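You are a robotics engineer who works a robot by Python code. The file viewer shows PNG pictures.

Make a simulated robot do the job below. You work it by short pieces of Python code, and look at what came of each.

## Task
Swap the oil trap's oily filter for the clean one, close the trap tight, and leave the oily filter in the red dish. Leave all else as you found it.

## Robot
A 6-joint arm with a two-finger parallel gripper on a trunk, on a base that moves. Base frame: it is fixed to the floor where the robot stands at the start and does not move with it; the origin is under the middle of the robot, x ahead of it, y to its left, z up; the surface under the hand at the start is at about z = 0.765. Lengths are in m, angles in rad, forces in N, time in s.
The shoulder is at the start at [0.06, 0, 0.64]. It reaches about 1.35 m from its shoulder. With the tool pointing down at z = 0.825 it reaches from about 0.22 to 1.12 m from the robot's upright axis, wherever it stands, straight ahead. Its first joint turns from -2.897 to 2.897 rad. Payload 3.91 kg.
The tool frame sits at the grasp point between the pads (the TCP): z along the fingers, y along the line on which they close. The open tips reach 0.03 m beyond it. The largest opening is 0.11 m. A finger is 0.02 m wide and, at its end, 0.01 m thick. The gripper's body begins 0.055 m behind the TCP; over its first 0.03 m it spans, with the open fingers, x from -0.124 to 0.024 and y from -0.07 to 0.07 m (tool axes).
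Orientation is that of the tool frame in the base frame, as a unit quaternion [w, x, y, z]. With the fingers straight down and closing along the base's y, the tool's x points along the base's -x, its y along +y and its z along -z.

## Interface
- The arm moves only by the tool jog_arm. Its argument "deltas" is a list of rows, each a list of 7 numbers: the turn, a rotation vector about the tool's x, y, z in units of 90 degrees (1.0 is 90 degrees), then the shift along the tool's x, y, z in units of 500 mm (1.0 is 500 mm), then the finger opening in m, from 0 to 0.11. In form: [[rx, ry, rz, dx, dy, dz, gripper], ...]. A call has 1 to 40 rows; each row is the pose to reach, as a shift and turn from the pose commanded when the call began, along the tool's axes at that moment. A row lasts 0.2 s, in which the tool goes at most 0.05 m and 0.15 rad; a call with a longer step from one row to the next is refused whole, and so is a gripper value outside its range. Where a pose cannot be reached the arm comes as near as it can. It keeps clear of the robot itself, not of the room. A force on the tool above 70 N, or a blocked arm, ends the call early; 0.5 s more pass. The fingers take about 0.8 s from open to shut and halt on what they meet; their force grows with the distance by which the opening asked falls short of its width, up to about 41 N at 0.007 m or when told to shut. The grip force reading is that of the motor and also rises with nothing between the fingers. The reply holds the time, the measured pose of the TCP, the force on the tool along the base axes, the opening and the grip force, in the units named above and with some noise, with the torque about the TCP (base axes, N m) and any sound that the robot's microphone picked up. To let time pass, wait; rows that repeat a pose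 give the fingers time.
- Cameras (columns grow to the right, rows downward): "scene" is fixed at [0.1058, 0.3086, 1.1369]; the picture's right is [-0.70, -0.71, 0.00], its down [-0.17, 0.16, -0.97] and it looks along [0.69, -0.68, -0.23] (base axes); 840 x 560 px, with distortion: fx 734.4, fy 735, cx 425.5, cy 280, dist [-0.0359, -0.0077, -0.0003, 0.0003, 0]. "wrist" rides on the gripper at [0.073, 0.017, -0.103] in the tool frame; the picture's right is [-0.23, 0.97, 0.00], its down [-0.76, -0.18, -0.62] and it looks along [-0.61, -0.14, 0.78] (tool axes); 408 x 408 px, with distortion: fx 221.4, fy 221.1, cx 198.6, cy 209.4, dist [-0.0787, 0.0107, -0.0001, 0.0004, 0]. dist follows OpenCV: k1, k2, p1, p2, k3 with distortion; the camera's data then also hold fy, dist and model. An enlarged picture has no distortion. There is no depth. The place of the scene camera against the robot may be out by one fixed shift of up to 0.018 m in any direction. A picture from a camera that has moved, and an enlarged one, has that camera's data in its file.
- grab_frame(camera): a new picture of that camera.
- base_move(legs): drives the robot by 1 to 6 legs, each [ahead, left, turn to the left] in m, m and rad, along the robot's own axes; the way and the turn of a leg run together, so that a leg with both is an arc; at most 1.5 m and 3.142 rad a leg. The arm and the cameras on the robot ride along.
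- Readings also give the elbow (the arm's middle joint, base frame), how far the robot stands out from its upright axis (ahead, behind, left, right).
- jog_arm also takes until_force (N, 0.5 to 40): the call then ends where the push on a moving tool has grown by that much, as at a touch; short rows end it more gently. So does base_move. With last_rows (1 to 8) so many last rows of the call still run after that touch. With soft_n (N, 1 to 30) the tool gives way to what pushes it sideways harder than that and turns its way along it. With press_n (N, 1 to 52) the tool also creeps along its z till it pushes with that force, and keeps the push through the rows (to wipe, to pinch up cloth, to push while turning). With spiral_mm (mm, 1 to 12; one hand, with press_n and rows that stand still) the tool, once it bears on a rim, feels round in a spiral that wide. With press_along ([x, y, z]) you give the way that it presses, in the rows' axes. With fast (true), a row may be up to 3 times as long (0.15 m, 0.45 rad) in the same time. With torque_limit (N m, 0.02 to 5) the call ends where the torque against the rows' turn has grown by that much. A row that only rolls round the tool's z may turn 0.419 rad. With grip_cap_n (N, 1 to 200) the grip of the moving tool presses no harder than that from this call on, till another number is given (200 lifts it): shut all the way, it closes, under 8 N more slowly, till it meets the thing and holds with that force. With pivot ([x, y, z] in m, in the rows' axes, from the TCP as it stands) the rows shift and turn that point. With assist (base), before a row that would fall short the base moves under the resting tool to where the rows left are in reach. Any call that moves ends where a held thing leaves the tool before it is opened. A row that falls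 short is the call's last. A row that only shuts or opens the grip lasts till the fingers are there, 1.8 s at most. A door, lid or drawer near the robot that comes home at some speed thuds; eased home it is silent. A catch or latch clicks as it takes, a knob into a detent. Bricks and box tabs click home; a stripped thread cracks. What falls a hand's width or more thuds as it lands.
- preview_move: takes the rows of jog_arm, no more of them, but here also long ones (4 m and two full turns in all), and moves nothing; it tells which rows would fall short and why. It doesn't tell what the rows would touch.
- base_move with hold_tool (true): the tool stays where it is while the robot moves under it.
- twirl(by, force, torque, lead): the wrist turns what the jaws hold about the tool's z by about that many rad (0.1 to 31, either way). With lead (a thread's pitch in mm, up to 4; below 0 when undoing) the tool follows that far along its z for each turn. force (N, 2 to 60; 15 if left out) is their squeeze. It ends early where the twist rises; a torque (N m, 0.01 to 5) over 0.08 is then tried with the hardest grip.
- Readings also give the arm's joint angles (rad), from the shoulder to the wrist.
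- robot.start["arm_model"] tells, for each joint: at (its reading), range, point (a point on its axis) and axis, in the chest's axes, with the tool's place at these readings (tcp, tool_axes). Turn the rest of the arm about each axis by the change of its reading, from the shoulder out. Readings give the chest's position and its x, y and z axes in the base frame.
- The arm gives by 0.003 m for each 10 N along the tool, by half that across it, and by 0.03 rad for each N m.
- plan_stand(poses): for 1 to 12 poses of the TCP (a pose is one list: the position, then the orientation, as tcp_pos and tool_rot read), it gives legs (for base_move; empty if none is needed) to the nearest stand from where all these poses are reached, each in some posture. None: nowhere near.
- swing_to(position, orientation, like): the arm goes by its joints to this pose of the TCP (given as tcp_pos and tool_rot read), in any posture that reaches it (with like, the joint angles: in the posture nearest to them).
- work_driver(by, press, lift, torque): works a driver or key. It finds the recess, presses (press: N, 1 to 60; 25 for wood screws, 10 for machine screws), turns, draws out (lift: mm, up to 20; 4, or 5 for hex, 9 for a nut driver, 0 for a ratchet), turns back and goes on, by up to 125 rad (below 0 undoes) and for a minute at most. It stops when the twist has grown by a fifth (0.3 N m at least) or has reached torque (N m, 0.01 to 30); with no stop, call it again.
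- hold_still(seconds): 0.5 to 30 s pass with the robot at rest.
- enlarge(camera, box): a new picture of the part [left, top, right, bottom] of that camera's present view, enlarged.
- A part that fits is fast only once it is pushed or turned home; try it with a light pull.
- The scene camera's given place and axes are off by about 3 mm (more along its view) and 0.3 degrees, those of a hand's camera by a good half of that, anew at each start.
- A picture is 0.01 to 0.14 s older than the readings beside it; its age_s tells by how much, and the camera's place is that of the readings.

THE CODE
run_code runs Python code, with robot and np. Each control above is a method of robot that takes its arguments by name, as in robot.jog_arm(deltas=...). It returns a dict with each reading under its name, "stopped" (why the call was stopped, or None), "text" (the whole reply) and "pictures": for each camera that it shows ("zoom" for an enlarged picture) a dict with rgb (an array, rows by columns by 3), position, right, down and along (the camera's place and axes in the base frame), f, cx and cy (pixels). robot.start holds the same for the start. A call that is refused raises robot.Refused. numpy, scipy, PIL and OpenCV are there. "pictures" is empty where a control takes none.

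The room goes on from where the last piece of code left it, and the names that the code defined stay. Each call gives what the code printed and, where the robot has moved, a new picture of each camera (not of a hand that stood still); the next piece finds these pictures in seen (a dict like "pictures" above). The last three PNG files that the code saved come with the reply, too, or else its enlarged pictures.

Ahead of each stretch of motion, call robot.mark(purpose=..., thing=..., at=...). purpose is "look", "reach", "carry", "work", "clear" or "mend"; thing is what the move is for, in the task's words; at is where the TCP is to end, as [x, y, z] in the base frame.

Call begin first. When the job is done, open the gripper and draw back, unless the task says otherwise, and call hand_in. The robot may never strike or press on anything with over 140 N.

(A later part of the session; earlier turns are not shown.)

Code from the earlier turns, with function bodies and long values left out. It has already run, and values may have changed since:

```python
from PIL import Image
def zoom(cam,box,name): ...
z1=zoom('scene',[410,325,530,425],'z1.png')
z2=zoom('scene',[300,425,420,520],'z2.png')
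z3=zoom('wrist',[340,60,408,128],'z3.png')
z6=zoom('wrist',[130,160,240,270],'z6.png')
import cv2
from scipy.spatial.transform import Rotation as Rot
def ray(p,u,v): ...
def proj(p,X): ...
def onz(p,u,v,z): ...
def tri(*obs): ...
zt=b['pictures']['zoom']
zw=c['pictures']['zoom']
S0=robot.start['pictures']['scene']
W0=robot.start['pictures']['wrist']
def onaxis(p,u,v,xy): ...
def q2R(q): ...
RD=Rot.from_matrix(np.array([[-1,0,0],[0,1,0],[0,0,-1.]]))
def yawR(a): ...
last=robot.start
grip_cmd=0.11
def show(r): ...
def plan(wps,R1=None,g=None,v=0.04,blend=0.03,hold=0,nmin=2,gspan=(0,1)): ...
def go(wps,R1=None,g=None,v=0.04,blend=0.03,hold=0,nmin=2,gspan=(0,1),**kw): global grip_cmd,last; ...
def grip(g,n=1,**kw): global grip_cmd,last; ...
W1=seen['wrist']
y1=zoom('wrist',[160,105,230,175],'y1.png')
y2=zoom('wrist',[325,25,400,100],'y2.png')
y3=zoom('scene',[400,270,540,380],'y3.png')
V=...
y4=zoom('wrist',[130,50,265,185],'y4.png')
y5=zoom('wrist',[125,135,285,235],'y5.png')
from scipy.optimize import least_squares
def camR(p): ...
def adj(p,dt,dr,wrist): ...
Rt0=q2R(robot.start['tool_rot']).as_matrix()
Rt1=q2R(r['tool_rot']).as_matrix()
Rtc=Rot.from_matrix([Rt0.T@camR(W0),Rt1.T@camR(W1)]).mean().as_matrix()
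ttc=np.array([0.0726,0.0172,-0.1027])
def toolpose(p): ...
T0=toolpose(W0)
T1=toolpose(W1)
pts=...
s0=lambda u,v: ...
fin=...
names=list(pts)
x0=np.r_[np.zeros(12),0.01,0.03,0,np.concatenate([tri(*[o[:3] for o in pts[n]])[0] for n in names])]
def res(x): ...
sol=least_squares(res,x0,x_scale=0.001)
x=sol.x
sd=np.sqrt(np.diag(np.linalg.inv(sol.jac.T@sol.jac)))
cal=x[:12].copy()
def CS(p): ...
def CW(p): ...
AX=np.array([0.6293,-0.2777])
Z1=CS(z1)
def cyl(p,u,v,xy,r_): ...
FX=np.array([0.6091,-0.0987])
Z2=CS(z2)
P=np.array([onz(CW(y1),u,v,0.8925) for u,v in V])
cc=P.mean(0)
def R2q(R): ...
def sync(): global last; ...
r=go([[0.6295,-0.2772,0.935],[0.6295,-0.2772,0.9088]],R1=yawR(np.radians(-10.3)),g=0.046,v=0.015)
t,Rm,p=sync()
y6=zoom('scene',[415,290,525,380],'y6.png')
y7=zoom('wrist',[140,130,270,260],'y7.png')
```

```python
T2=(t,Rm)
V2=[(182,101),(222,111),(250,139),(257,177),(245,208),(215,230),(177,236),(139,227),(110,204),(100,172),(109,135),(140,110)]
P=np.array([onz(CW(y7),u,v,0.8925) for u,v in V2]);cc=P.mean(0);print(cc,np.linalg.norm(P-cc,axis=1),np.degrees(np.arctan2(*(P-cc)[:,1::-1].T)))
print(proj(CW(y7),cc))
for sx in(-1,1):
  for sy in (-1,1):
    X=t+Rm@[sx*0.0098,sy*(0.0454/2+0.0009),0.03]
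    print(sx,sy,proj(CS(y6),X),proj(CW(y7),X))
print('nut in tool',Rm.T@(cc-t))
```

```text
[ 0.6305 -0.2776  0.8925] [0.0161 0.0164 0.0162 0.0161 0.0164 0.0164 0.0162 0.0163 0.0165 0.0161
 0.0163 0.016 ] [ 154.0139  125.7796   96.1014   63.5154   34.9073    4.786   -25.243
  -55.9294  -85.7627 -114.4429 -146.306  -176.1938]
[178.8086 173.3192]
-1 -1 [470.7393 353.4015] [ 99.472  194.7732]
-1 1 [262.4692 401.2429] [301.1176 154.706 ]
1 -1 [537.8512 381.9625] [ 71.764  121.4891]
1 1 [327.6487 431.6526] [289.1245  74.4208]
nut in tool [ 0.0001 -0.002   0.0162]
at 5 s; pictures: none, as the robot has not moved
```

```python
def jog(rows,**kw):
    global last,grip_cmd
    rr=[[a[0]/(np.pi/2),a[1]/(np.pi/2),a[2]/(np.pi/2),a[3]/0.5,a[4]/0.5,a[5]/0.5,a[6]] for a in rows]
    last=robot.jog_arm(deltas=[[float(v) for v in a] for a in rr],**kw);grip_cmd=rows[-1][6];show(last);return last
d=[0,0,0,0.001,-0.0019,-0.001]
r=jog([d+[0.040],d+[0.034],d+[0.0],d+[0.0],d+[0.0]],grip_cap_n=25)
print(r['text'])
t,Rm,p=sync()
y6=zoom('scene',[415,290,525,380],'y6.png')
y7=zoom('wrist',[140,130,270,260],'y7.png')
```

```text
t 6.2 pos [0.6279, -0.2768, 0.9093] rot [-0.002, 0.088, 0.996, -0.001] F [-1.9, 0.0, -0.4] T [-0.04, -0.02, 0.01] w 0.0309 gf 22.8 stopped None
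time: 6.2
tcp_pos: [0.6279, -0.2768, 0.9093]
tool_rot: [-0.002, 0.088, 0.996, -0.001]
force: [-1.9, 0.0, -0.4]
mean force: [-1.07, 0.13, 0.17]
wrist_torque: [-0.04, -0.02, 0.01]
gripper_width: 0.0309
gripper_force: 22.8
joint angles: [0.454, 0.077, 0.0, 1.782, -0.002, 1.283, -0.276]
elbow: [0.1425, -0.0396, 1.2292]
joints allow a turn about the tool's z of: [3.142, -2.618]
robot x, y, heading: [-0.0014, -0.0011, 0.002]
stands out: [0.765, 0.305, 0.305, 0.339]
chest position: [0.0619, -0.0006, 0.6398]
chest axes: [[1.0, 0.0, -0.0031], [0.0, 1.0, 0.0011], [0.0031, -0.0011, 1.0]]
sync [ 0.6294 -0.2774  0.9101] z axis [-0.0036 -0.0008 -1.    ] yaw -10.1
at 6 s; pictures: scene, wrist, y6.png, y7.png
```

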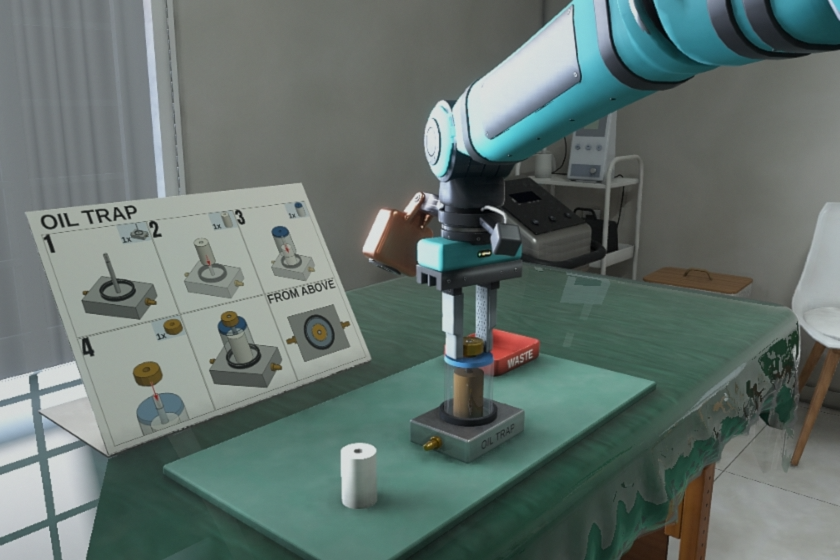

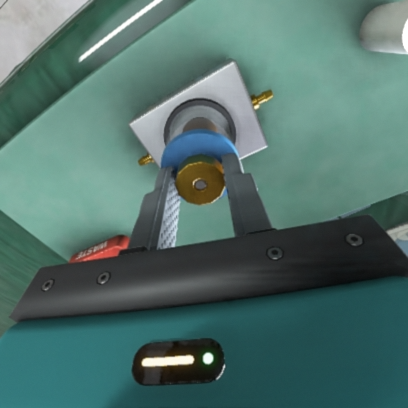

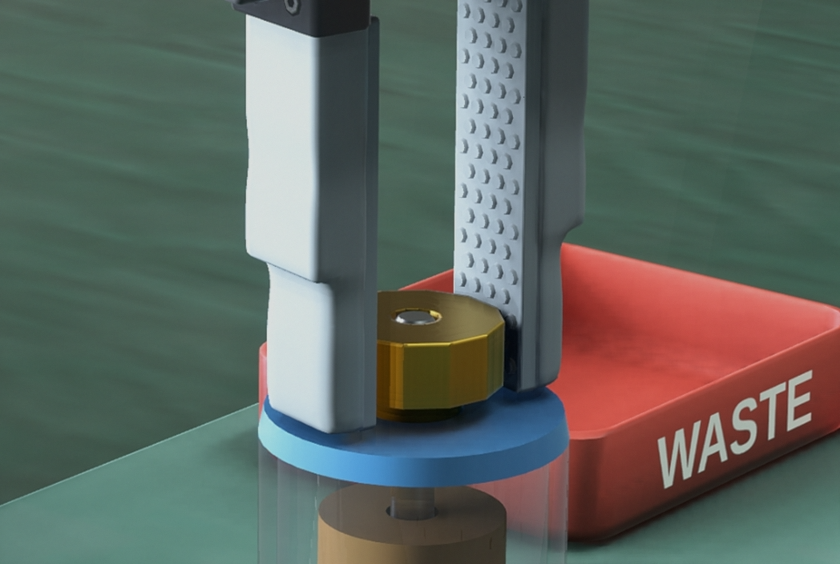

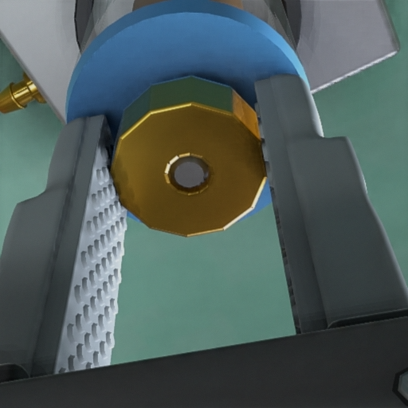

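```python
REFnut=y7; REFnutT=(t,Rm); REFnutS=y6
robot.mark(purpose='work',thing="oil trap's nut",at=[0.6293,-0.2777,0.911])
r=robot.twirl(by=-6.28,force=25,torque=0.8,lead=-1.25);last=r
print(r['text'])
t,Rm,p=sync()
y6=zoom('scene',[415,290,525,380],'y6.png')
y7=zoom('wrist',[140,130,270,260],'y7.png')
```

```text
time: 40.9
tcp_pos: [0.6288, -0.2773, 0.9116]
tool_rot: [0.001, 0.09, 0.996, -0.001]
force: [0.1, 1.0, -0.2]
mean force: [-0.22, 0.08, -0.06]
wrist_torque: [0.03, -0.01, 0.0]
gripper_width: 0.0477
gripper_force: 0.1
joint angles: [0.454, 0.075, 0.0, 1.778, 0.0, 1.279, -0.272]
elbow: [0.142, -0.0395, 1.2257]
robot x, y, heading: [-0.0014, -0.0011, 0.002]
stands out: [0.766, 0.305, 0.305, 0.339]
chest position: [0.0619, -0.0006, 0.6398]
chest axes: [[1.0, 0.0, -0.0031], [0.0, 1.0, 0.0011], [0.0031, -0.0011, 1.0]]
fingers rolled: -6.283
strokes: 4
sync [ 0.6308 -0.2768  0.9115] z axis [ 0.0019 -0.002  -1.    ] yaw -10.47
at 41 s; pictures: scene, wrist, y6.png, y7.png
```

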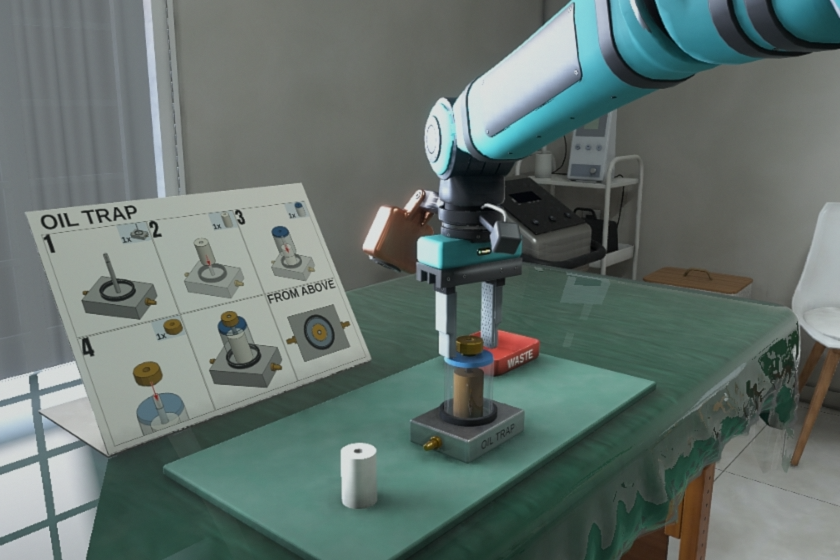

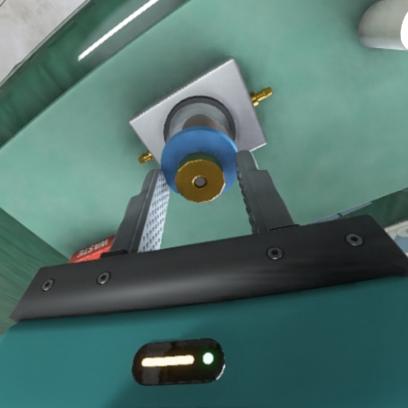

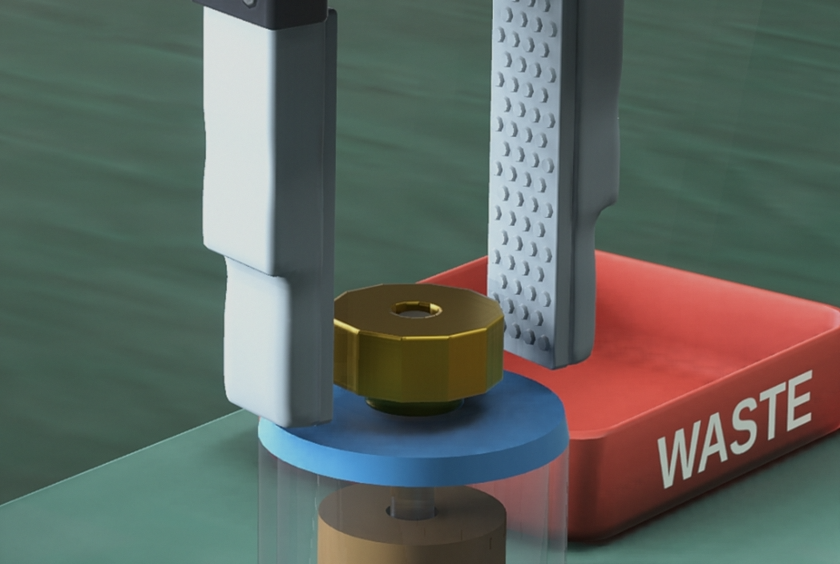

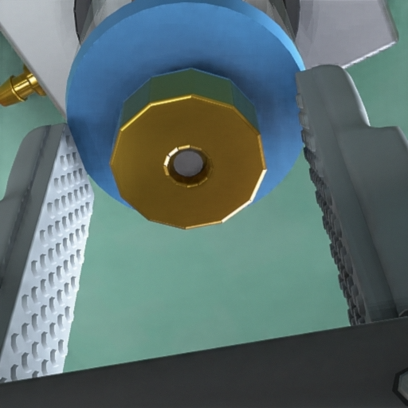

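```python
d=[0,0,0,0.001,-0.0003,0.0]
r=jog([d+[0.038],d+[0.0]])
r=robot.twirl(by=-31,force=15,torque=0.8,lead=-1.25);last=r
print(r['text'])
t,Rm,p=sync()
y6=zoom('scene',[415,290,525,380],'y6.png')
y7=zoom('wrist',[140,130,270,260],'y7.png')
```

```text
t 42.0 pos [0.628, -0.2768, 0.9089] rot [0.001, 0.09, 0.996, -0.002] F [-1.7, 1.2, -0.1] T [0.08, 0.03, 0.02] w 0.031 gf 22.2 stopped None
time: 105.8
tcp_pos: [0.6285, -0.2778, 0.9147]
tool_rot: [0.0, 0.865, -0.502, 0.002]
force: [1.2, -1.0, 0.1]
mean force: [-0.48, -0.39, -0.32]
wrist_torque: [-0.02, 0.02, -0.01]
gripper_width: 0.0484
gripper_force: 0.1
joint angles: [0.456, 0.075, 0.0, 1.773, 0.003, 1.288, -2.545]
elbow: [0.1398, -0.0421, 1.2279]
robot x, y, heading: [-0.0014, -0.0011, 0.002]
stands out: [0.692, 0.305, 0.305, 0.375]
chest position: [0.0619, -0.0006, 0.6398]
chest axes: [[1.0, 0.0, -0.0031], [0.0, 1.0, 0.0011], [0.0031, -0.0011, 1.0]]
fingers rolled: -14.835
strokes: 6
sync [ 0.6297 -0.278   0.9152] z axis [ 0.0032 -0.0009 -1.    ] yaw 119.66
at 106 s; pictures: scene, wrist, y6.png, y7.png
```

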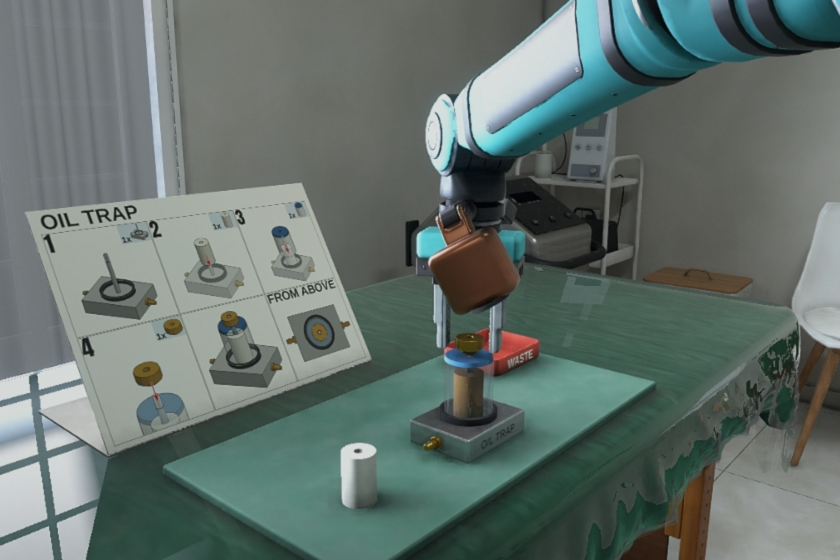

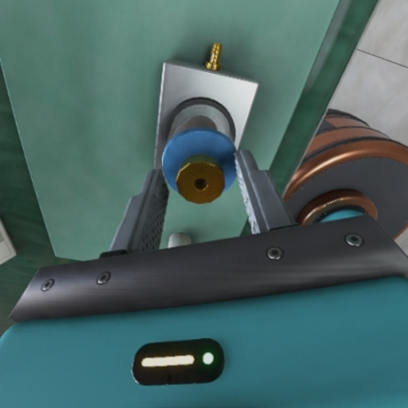

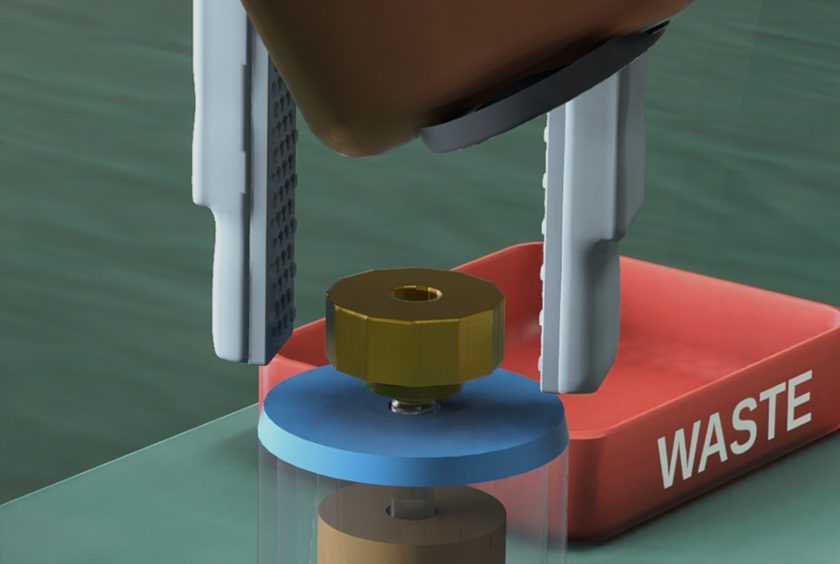

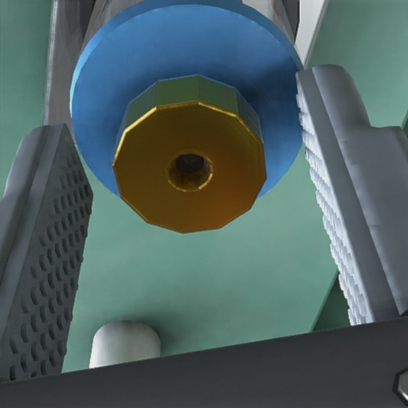

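```python
tot=-6.283-14.835
r=robot.twirl(by=-31,force=15,torque=0.8,lead=-1.25);last=r
print(r['text']);print(r['stopped'])
t,Rm,p=sync()
y6=zoom('scene',[415,290,525,380],'y6.png')
y7=zoom('wrist',[140,130,270,260],'y7.png')
```

```text
time: 151.1
tcp_pos: [0.6281, -0.2773, 0.9217]
tool_rot: [-0.004, 0.867, -0.498, 0.004]
force: [0.6, -0.3, -0.4]
wrist_torque: [0.02, -0.01, 0.01]
gripper_width: 0.0314
gripper_force: 12.4
joint angles: [0.457, 0.07, 0.0, 1.768, 0.009, 1.295, -2.557]
elbow: [0.1378, -0.0369, 1.2281]
robot x, y, heading: [-0.0014, -0.0011, 0.002]
stands out: [0.689, 0.305, 0.305, 0.375]
chest position: [0.0619, -0.0006, 0.6398]
chest axes: [[1.0, 0.0, -0.0031], [0.0, 1.0, 0.0011], [0.0031, -0.0011, 1.0]]
fingers rolled: -9.425
strokes: 4
stopped: it has come off its thread and is still held
it has come off its thread and is still held
sync [ 0.6303 -0.2763  0.9216] z axis [ 0.008   0.0023 -1.    ] yaw 120.18
at 151 s; pictures: scene, wrist, y6.png, y7.png
```

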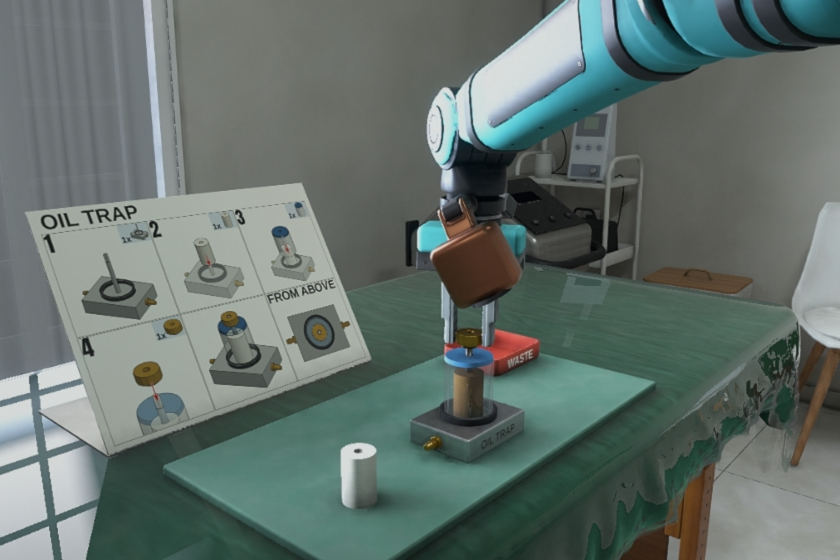

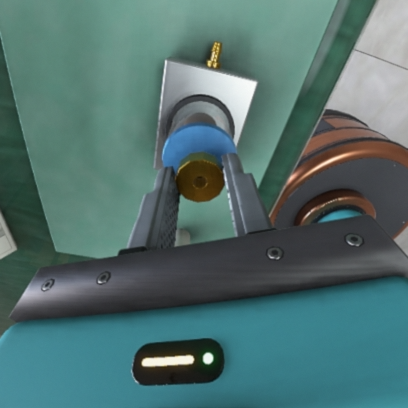

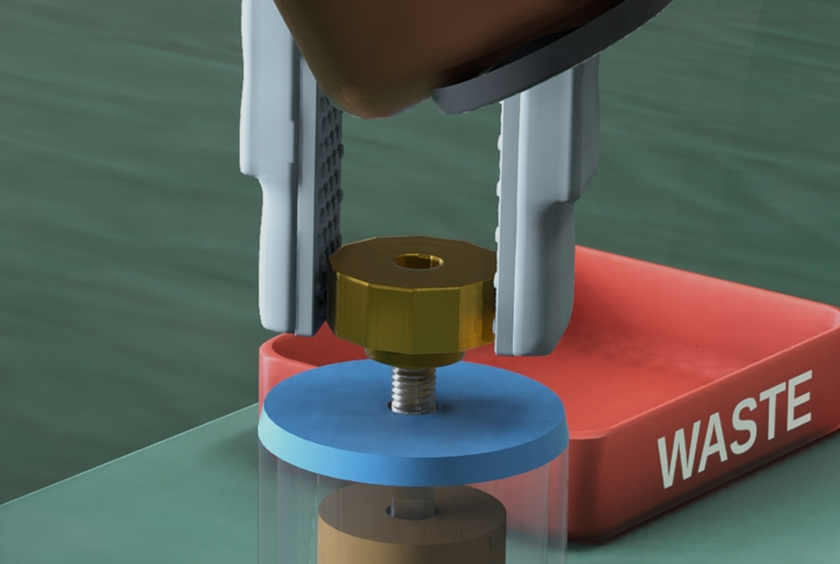

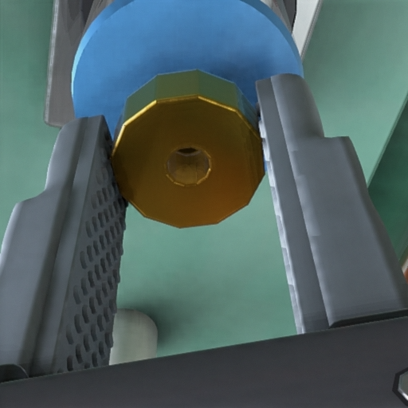

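```python
grip_cmd=0.0
NP=np.array([0.625,-0.42])
robot.mark(purpose='carry',thing="oil trap's nut",at=[*NP,0.81])
# straight up off the rod first
r=jog([[0,0,0,0,0,-z,0.0] for z in (0.003,0.009,0.018)],grip_cap_n=20)
sync()
r=go([[0.63,-0.28,0.955],[NP[0],NP[1],0.95],[NP[0],NP[1],0.818]],g=0.0,blend=0.05,v=0.035)
t,Rm,p=sync()
y6=zoom('scene',[490,330,610,440],'y6.png')
y7=zoom('wrist',[140,130,270,260],'y7.png')
```

```text
t 152.1 pos [0.6269, -0.2774, 0.9404] rot [-0.004, 0.867, -0.498, 0.003] F [-0.2, 0.3, -0.5] T [0.02, 0.01, -0.01] w 0.0308 gf 19.6 stopped None
sync [ 0.6295 -0.2762  0.9399] z axis [ 0.0081  0.0031 -1.    ] yaw 120.17
t 157.1 pos [0.6244, -0.4207, 0.8185] rot [0.0, -0.004, 1.0, 0.001] F [-0.1, -0.7, -0.4] T [-0.01, -0.01, 0.01] w 0.0308 gf 19.9 stopped None
sync [ 0.6246 -0.4205  0.8167] z axis [-0.0024  0.0019 -1.    ] yaw 0.45
at 157 s; pictures: scene, wrist, y6.png, y7.png
```

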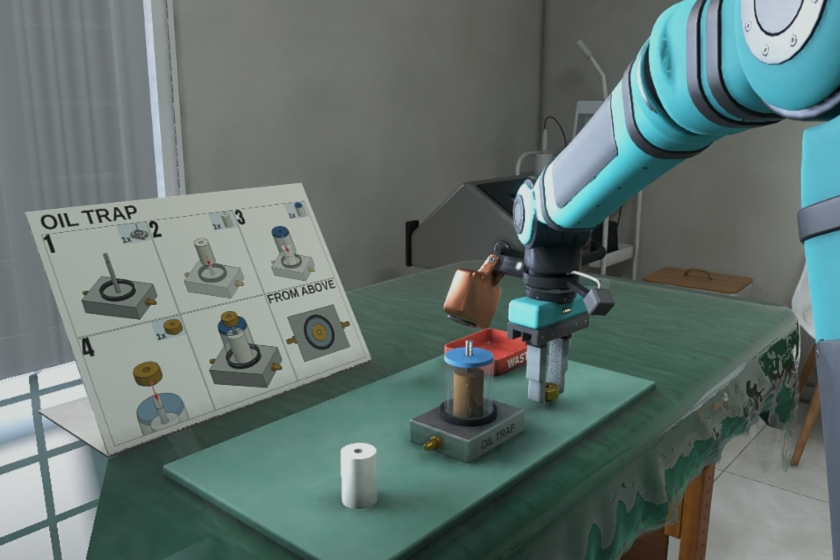

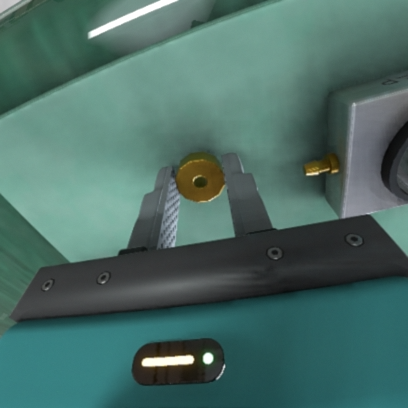

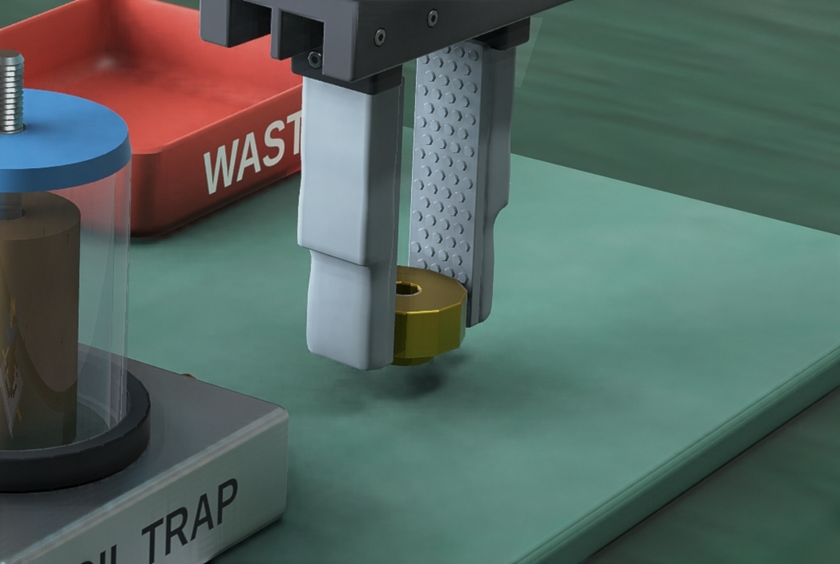

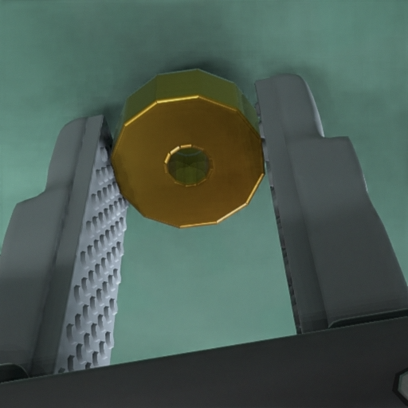

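```python
r=jog([[0,0,0,0,0,z,0.0] for z in np.arange(0.002,0.0161,0.002)],until_force=2.5)
print(r['text'])
t,Rm,p=sync()
y6=zoom('scene',[490,330,610,440],'y6.png')
```

```text
t 158.7 pos [0.6245, -0.4209, 0.8107] rot [0.0, -0.004, 1.0, 0.001] F [-0.4, -0.3, -0.9] T [-0.01, 0.0, 0.0] w 0.0308 gf 19.4 stopped stopped in row 6: the force on the tool changed by as much as was asked; the commanded pose now lies on the row's line, as far along as the tool got
time: 158.7
tcp_pos: [0.6245, -0.4209, 0.8107]
tool_rot: [0.0, -0.004, 1.0, 0.001]
force: [-0.4, -0.3, -0.9]
wrist_torque: [-0.01, 0.0, 0.0]
gripper_width: 0.0308
gripper_force: 19.4
joint angles: [0.642, 0.236, 0.0, 1.765, 0.002, 1.138, -0.651]
elbow: [0.2071, -0.1113, 1.2057]
joints allow a turn about the tool's z of: [3.665, -2.269]
robot x, y, heading: [-0.0014, -0.0011, 0.002]
stands out: [0.75, 0.305, 0.305, 0.49]
chest position: [0.0621, -0.0011, 0.6398]
chest axes: [[1.0, 0.0, -0.0035], [0.0, 1.0, 0.0019], [0.0035, -0.0019, 1.0]]
stopped in row 6: the force on the tool changed by as much as was asked; the commanded pose now lies on the row's line, as far along as the tool got
sync [ 0.6252 -0.4217  0.8118] z axis [-0.0009  0.0026 -1.    ] yaw 0.37
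at 159 s; pictures: scene, wrist, y6.png
```

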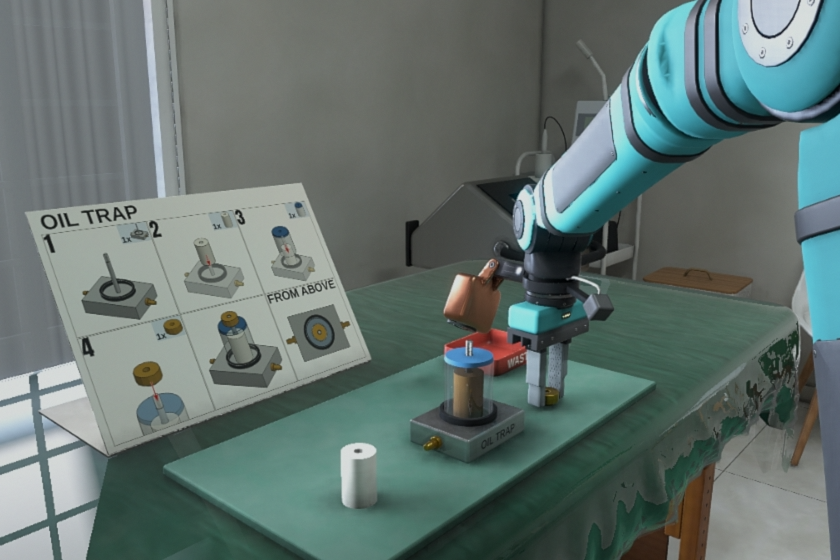

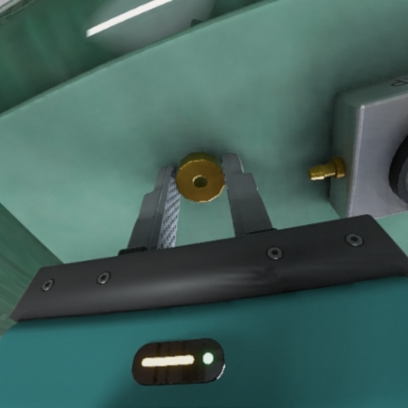

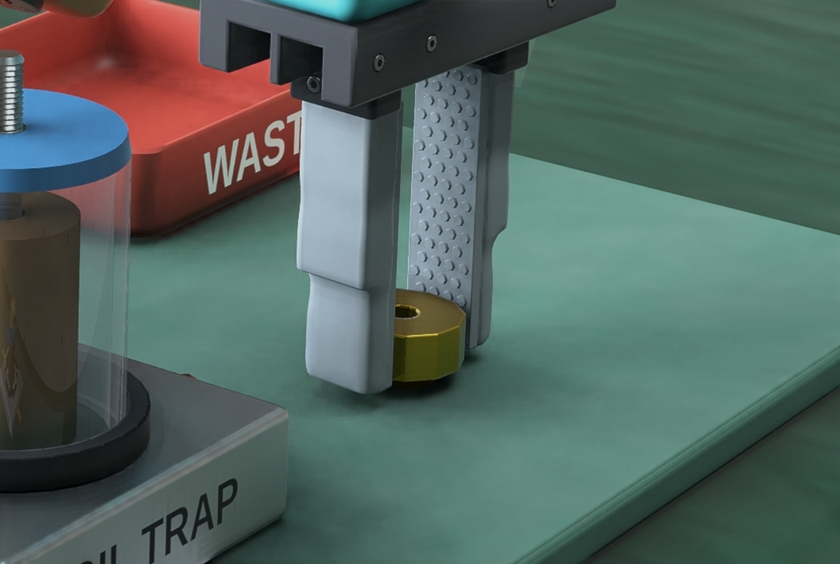

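```python
NUT_T=(t.copy(),Rm.copy())
robot.mark(purpose='clear',thing="oil trap's nut",at=[0.625,-0.421,0.86])
r=grip(0.046)
t,Rm,p=sync()
nutpark=zoom('wrist',[140,130,270,260],'y7a.png')
robot.mark(purpose='reach',thing="oil trap's bowl",at=[*AX,0.868])
r=go([[t[0],t[1],0.955],[AX[0],AX[1],0.955],[AX[0],AX[1],0.868]],g=0.078,blend=0.035,v=0.035,gspan=(0.2,0.55))
t,Rm,p=sync()
y6=zoom('scene',[405,310,535,440],'y6.png')
y7=zoom('wrist',[110,110,310,310],'y7.png')
```

```text
t 159.4 pos [0.624, -0.4205, 0.8109] rot [0.0, 0.001, 1.0, 0.001] F [-0.7, 0.1, -0.6] T [-0.01, -0.01, -0.01] w 0.0462 gf 0.0 stopped None
sync [ 0.6252 -0.4209  0.8125] z axis [-0.0014  0.0025 -1.    ] yaw -0.18
t 162.9 pos [0.6261, -0.2773, 0.8654] rot [0.003, -0.003, 1.0, -0.002] F [0.0, -0.3, 0.3] T [0.0, 0.01, -0.02] w 0.0781 gf 0.0 stopped None
sync [ 0.6281 -0.2776  0.8672] z axis [ 0.0062 -0.0014 -1.    ] yaw 0.3
at 163 s; pictures: scene, wrist, y7a.png, y6.png, y7.png
```

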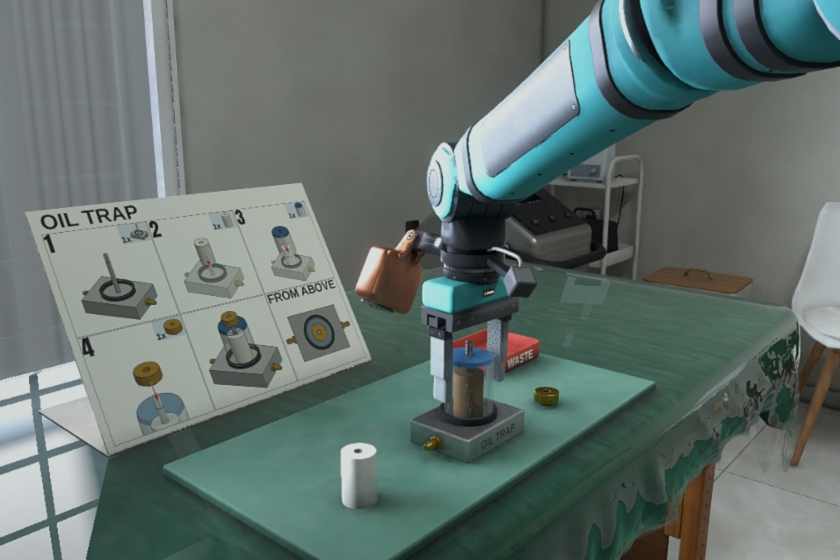

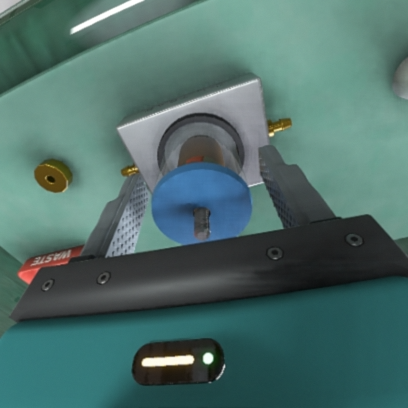

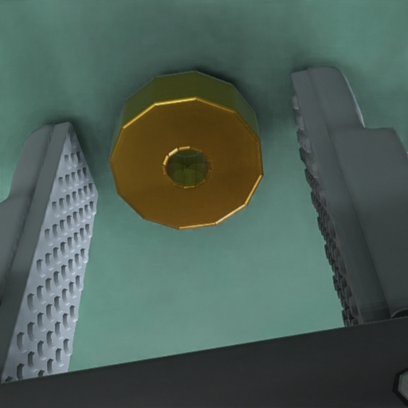

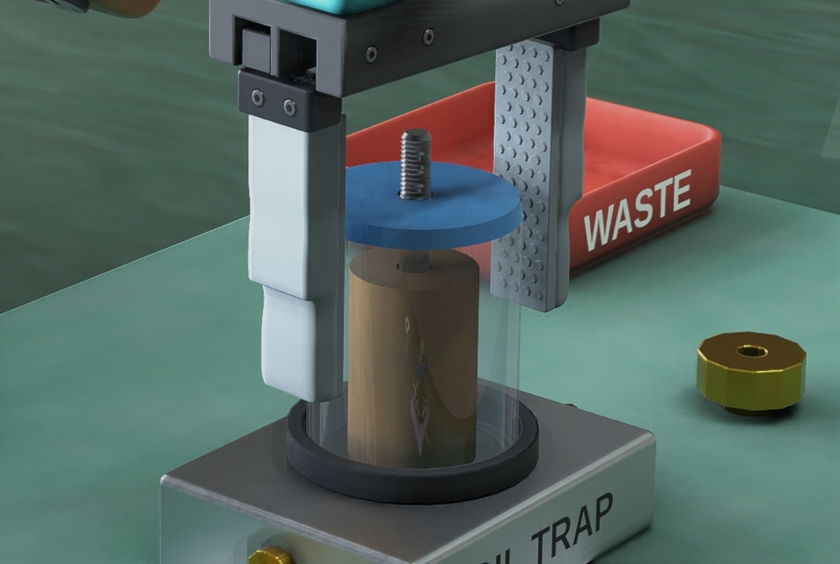

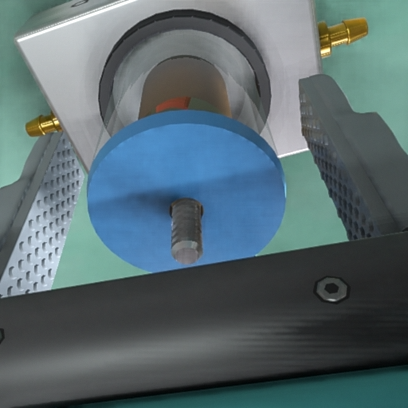

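```python
def intool(X,t,Rm): return Rm.T@(np.array(X)-t)
for n,uv,z in [('hole',(186,209),0.8765),('rodtop',(186,252),0.8925)]:
    X=onz(CW(y7),*uv,z);print(n,X,intool(X,t,Rm))
print(tri((CW(y7),186,209),(CS(y6),415,194)),tri((CW(y7),186,252),(CS(y6),415,132)))
def overlay(p,curves,name,s=2):
    im=cv2.resize(np.ascontiguousarray(p['rgb']),None,fx=s,fy=s,interpolation=cv2.INTER_CUBIC)
    for C_ in curves:
        for X in C_:
            u,v=proj(p,X);cv2.circle(im,(int(round((u+.5)*s-.5)),int(round((v+.5)*s-.5))),1,(255,0,255),-1)
    Image.fromarray(im).save(name)
def circ(xy,z,r_,n=48): return [[xy[0]+r_*np.cos(a),xy[1]+r_*np.sin(a),z] for a in np.linspace(0,2*np.pi,n,endpoint=False)]
overlay(CW(y7),[circ(AX,0.8765,0.0268),circ(AX,0.871,0.028),circ(AX,0.8765,0.0046,16),circ(AX,0.8925,0.003,12),circ(AX,0.8114,0.0335)],'o.png')
```

```text
hole [ 0.6303 -0.2773  0.8765] [-0.0022  0.0002 -0.0093]
rodtop [ 0.6309 -0.2776  0.8925] [-0.0029 -0.0001 -0.0253]
(array([ 0.6302, -0.2776,  0.8761]), [array([0.0003, 0.0002, 0.0002]), array([-0.0003, -0.0002, -0.0002])]) (array([ 0.6303, -0.2776,  0.8929]), [array([0.0002, 0.0001, 0.0001]), array([-0.0002, -0.0001, -0.0001])])
at 163 s; pictures: o.png
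```

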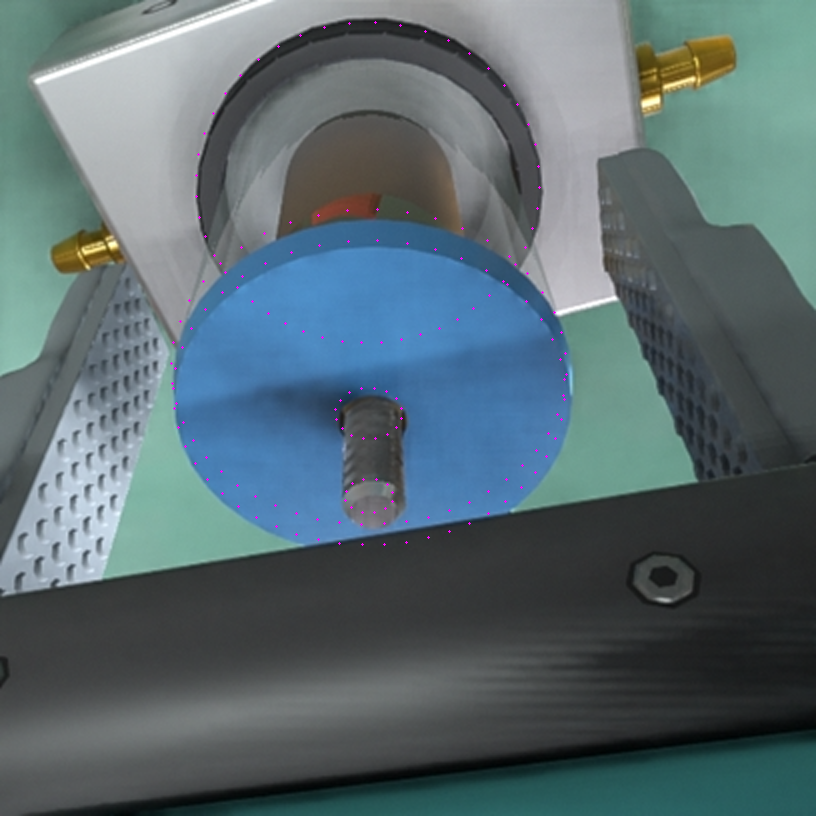

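```python
rv=(Rot.from_matrix(Rm).inv()*RD).as_rotvec()*0.7
d=[*rv,-0.0017,0.0001,0]
r=jog([d+[0.066],d+[0.059],d+[0.0],d+[0.0],d+[0.0]],grip_cap_n=20)
print(r['mean force'] if 'mean force' in r else '')
t,Rm,p=sync()
y6=zoom('scene',[405,310,535,440],'y6.png')
y7=zoom('wrist',[110,110,310,310],'y7.png')
```

```text
t 164.8 pos [0.6286, -0.2755, 0.8671] rot [0.002, 0.0, 1.0, -0.001] F [-0.8, 0.4, 1.4] T [0.01, 0.01, -0.02] w 0.0553 gf 20.3 stopped None
[-0.26, -0.3, 0.72]
sync [ 0.629  -0.2758  0.8654] z axis [ 0.0028  0.0003 -1.    ] yaw -0.01
at 165 s; pictures: scene, wrist, y6.png, y7.png
```

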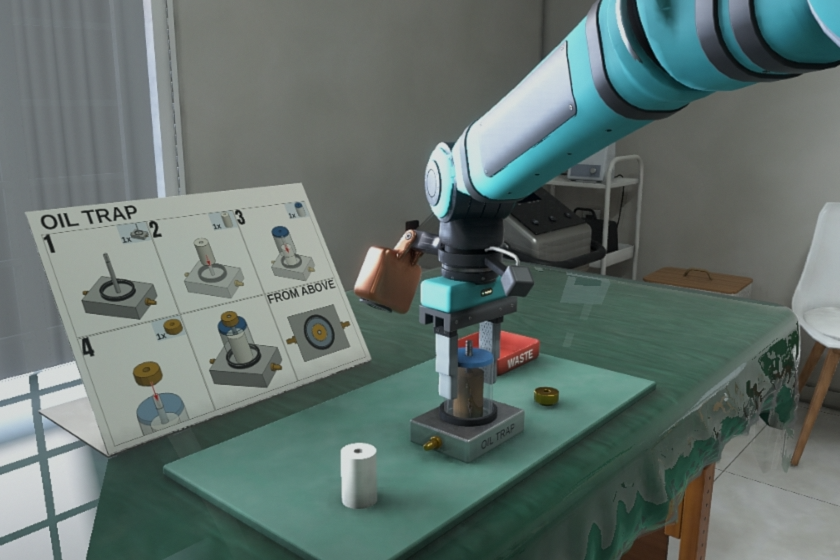

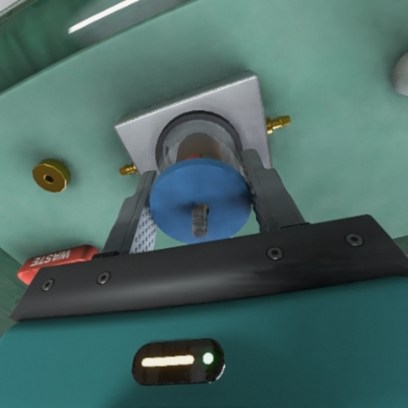

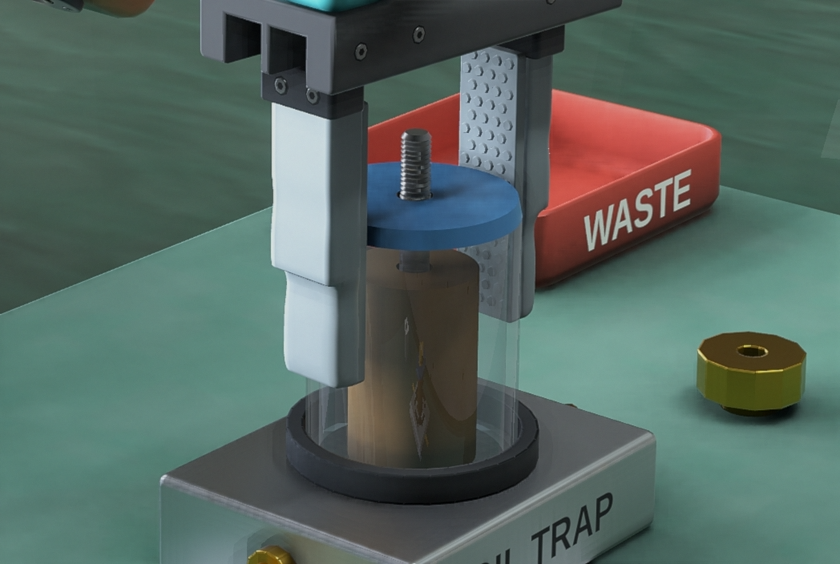

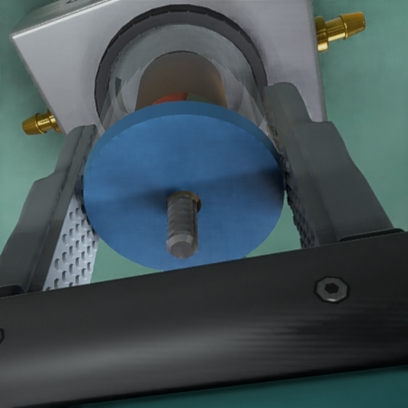

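```python
REFbowl=y7;REFbowlT=(t.copy(),Rm.copy());REFbowlS=y6
BP=np.array([0.625,-0.51])
robot.mark(purpose='carry',thing="oil trap's bowl",at=[*BP,0.839])
r=jog([[0,0,0,0,0,-z,0.0] for z in (0.003,0.008,0.013,0.018,0.023)],until_force=15)
if r['stopped'] is None:
    t,Rm,p=sync()
    r=go([[t[0],t[1],1.0],[BP[0],BP[1],1.0],[BP[0],BP[1],0.848]],g=0.0,blend=0.03,v=0.035)
    t,Rm,p=sync()
y6=zoom('scene',[520,290,660,430],'y6.png')
y7=zoom('wrist',[110,110,310,310],'y7.png')
y8=zoom('scene',[405,320,535,450],'y8.png')
```

```text
t 166.3 pos [0.6286, -0.2768, 0.8888] rot [0.001, 0.0, 1.0, -0.001] F [-0.4, 0.7, -0.3] T [0.0, -0.02, -0.01] w 0.0553 gf 20.6 stopped None
sync [ 0.6294 -0.2768  0.8881] z axis [ 0.0025  0.0006 -1.    ] yaw -0.1
t 170.8 pos [0.6245, -0.5096, 0.8488] rot [-0.002, 0.0, 1.0, -0.002] F [-0.2, -0.5, -0.3] T [0.0, -0.02, -0.02] w 0.0553 gf 20.1 stopped None
sync [ 0.6266 -0.5089  0.849 ] z axis [-0.0046 -0.0007 -1.    ] yaw -0.06
at 171 s; pictures: scene, wrist, y6.png, y7.png, y8.png
```

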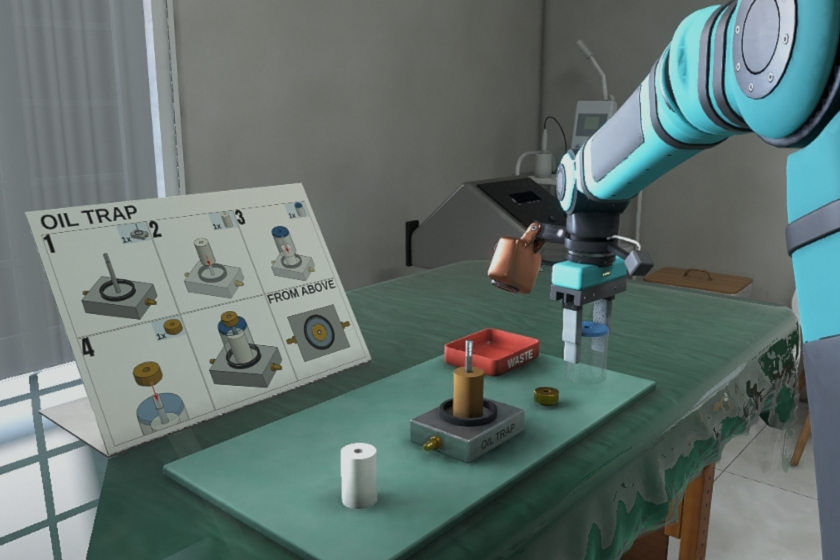

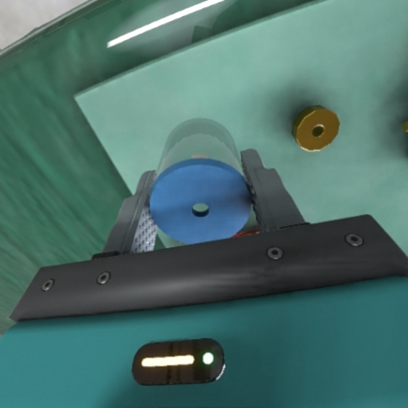

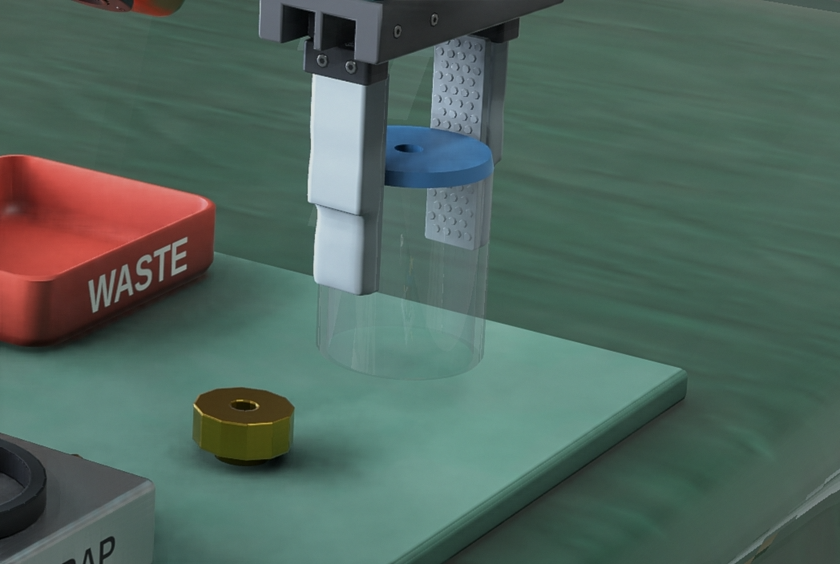

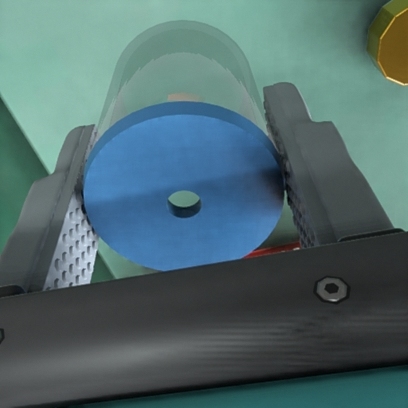

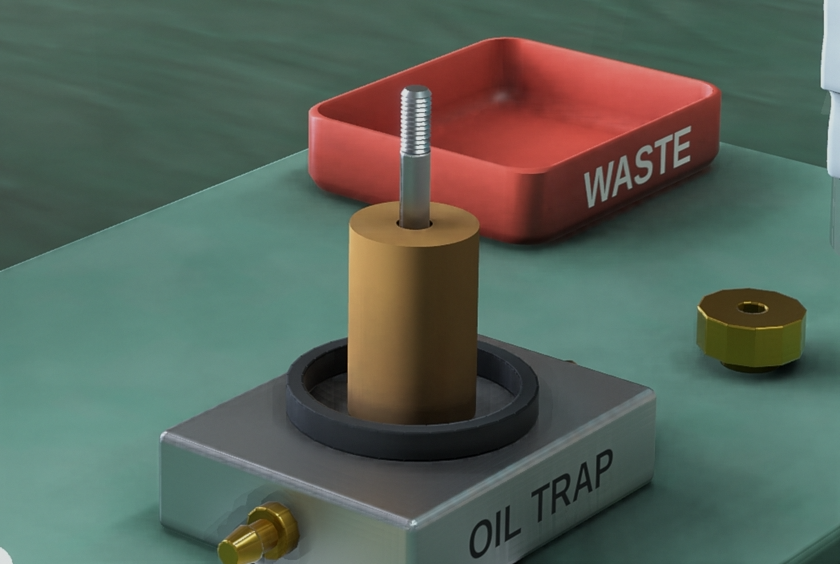

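```python
REFbowlAir=y7
r=jog([[0,0,0,0,0,z,0.0] for z in np.arange(0.003,0.0181,0.0025)],until_force=2.5)
t,Rm,p=sync()
assert r['stopped'] and abs(t[2]-0.839)<0.004
BOWL_T=(t.copy(),Rm.copy())
robot.mark(purpose='clear',thing="oil trap's bowl",at=[t[0],t[1],0.90])
r=grip(0.074)
t,Rm,p=sync()
bowlpark=zoom('wrist',[110,110,310,310],'y7a.png');bowlparkT=(t.copy(),Rm.copy())
robot.mark(purpose='reach',thing="oily filter",at=[*AX,0.855])
AX2=np.array([0.6298,-0.2772])
r=go([[t[0],t[1],0.955],[*AX2,0.955],[*AX2,0.855]],g=0.056,blend=0.035,v=0.035,gspan=(0.3,0.6))
t,Rm,p=sync()
y6=zoom('scene',[405,320,535,450],'y6.png')
y7=zoom('wrist',[120,120,290,290],'y7.png')
```

```text
t 172.7 pos [0.6244, -0.509, 0.8376] rot [-0.002, 0.0, 1.0, -0.002] F [-1.1, -0.6, -0.1] T [-0.03, -0.01, -0.01] w 0.0553 gf 20.4 stopped stopped in row 7: the force on the tool changed by as much as was asked; the commanded pose now lies on the row's line, as far along as the tool got
sync [ 0.6253 -0.5113  0.8385] z axis [-0.0024 -0.0028 -1.    ] yaw -0.03
t 173.2 pos [0.6239, -0.5085, 0.8379] rot [-0.002, 0.0, 1.0, -0.002] F [-0.2, 0.1, -0.1] T [0.03, -0.01, -0.04] w 0.0744 gf 0.0 stopped None
sync [ 0.6249 -0.5108  0.8387] z axis [-0.0032 -0.002  -1.    ] yaw -0.03
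t 177.4 pos [0.6278, -0.2769, 0.853] rot [0.001, 0.0, 1.0, 0.002] F [0.4, -0.5, -0.1] T [0.0, 0.0, -0.01] w 0.056 gf 0.0 stopped None
sync [ 0.6302 -0.2774  0.8533] z axis [-0.0003  0.0035 -1.    ] yaw -0.06
at 177 s; pictures: scene, wrist, y7a.png, y6.png, y7.png
```

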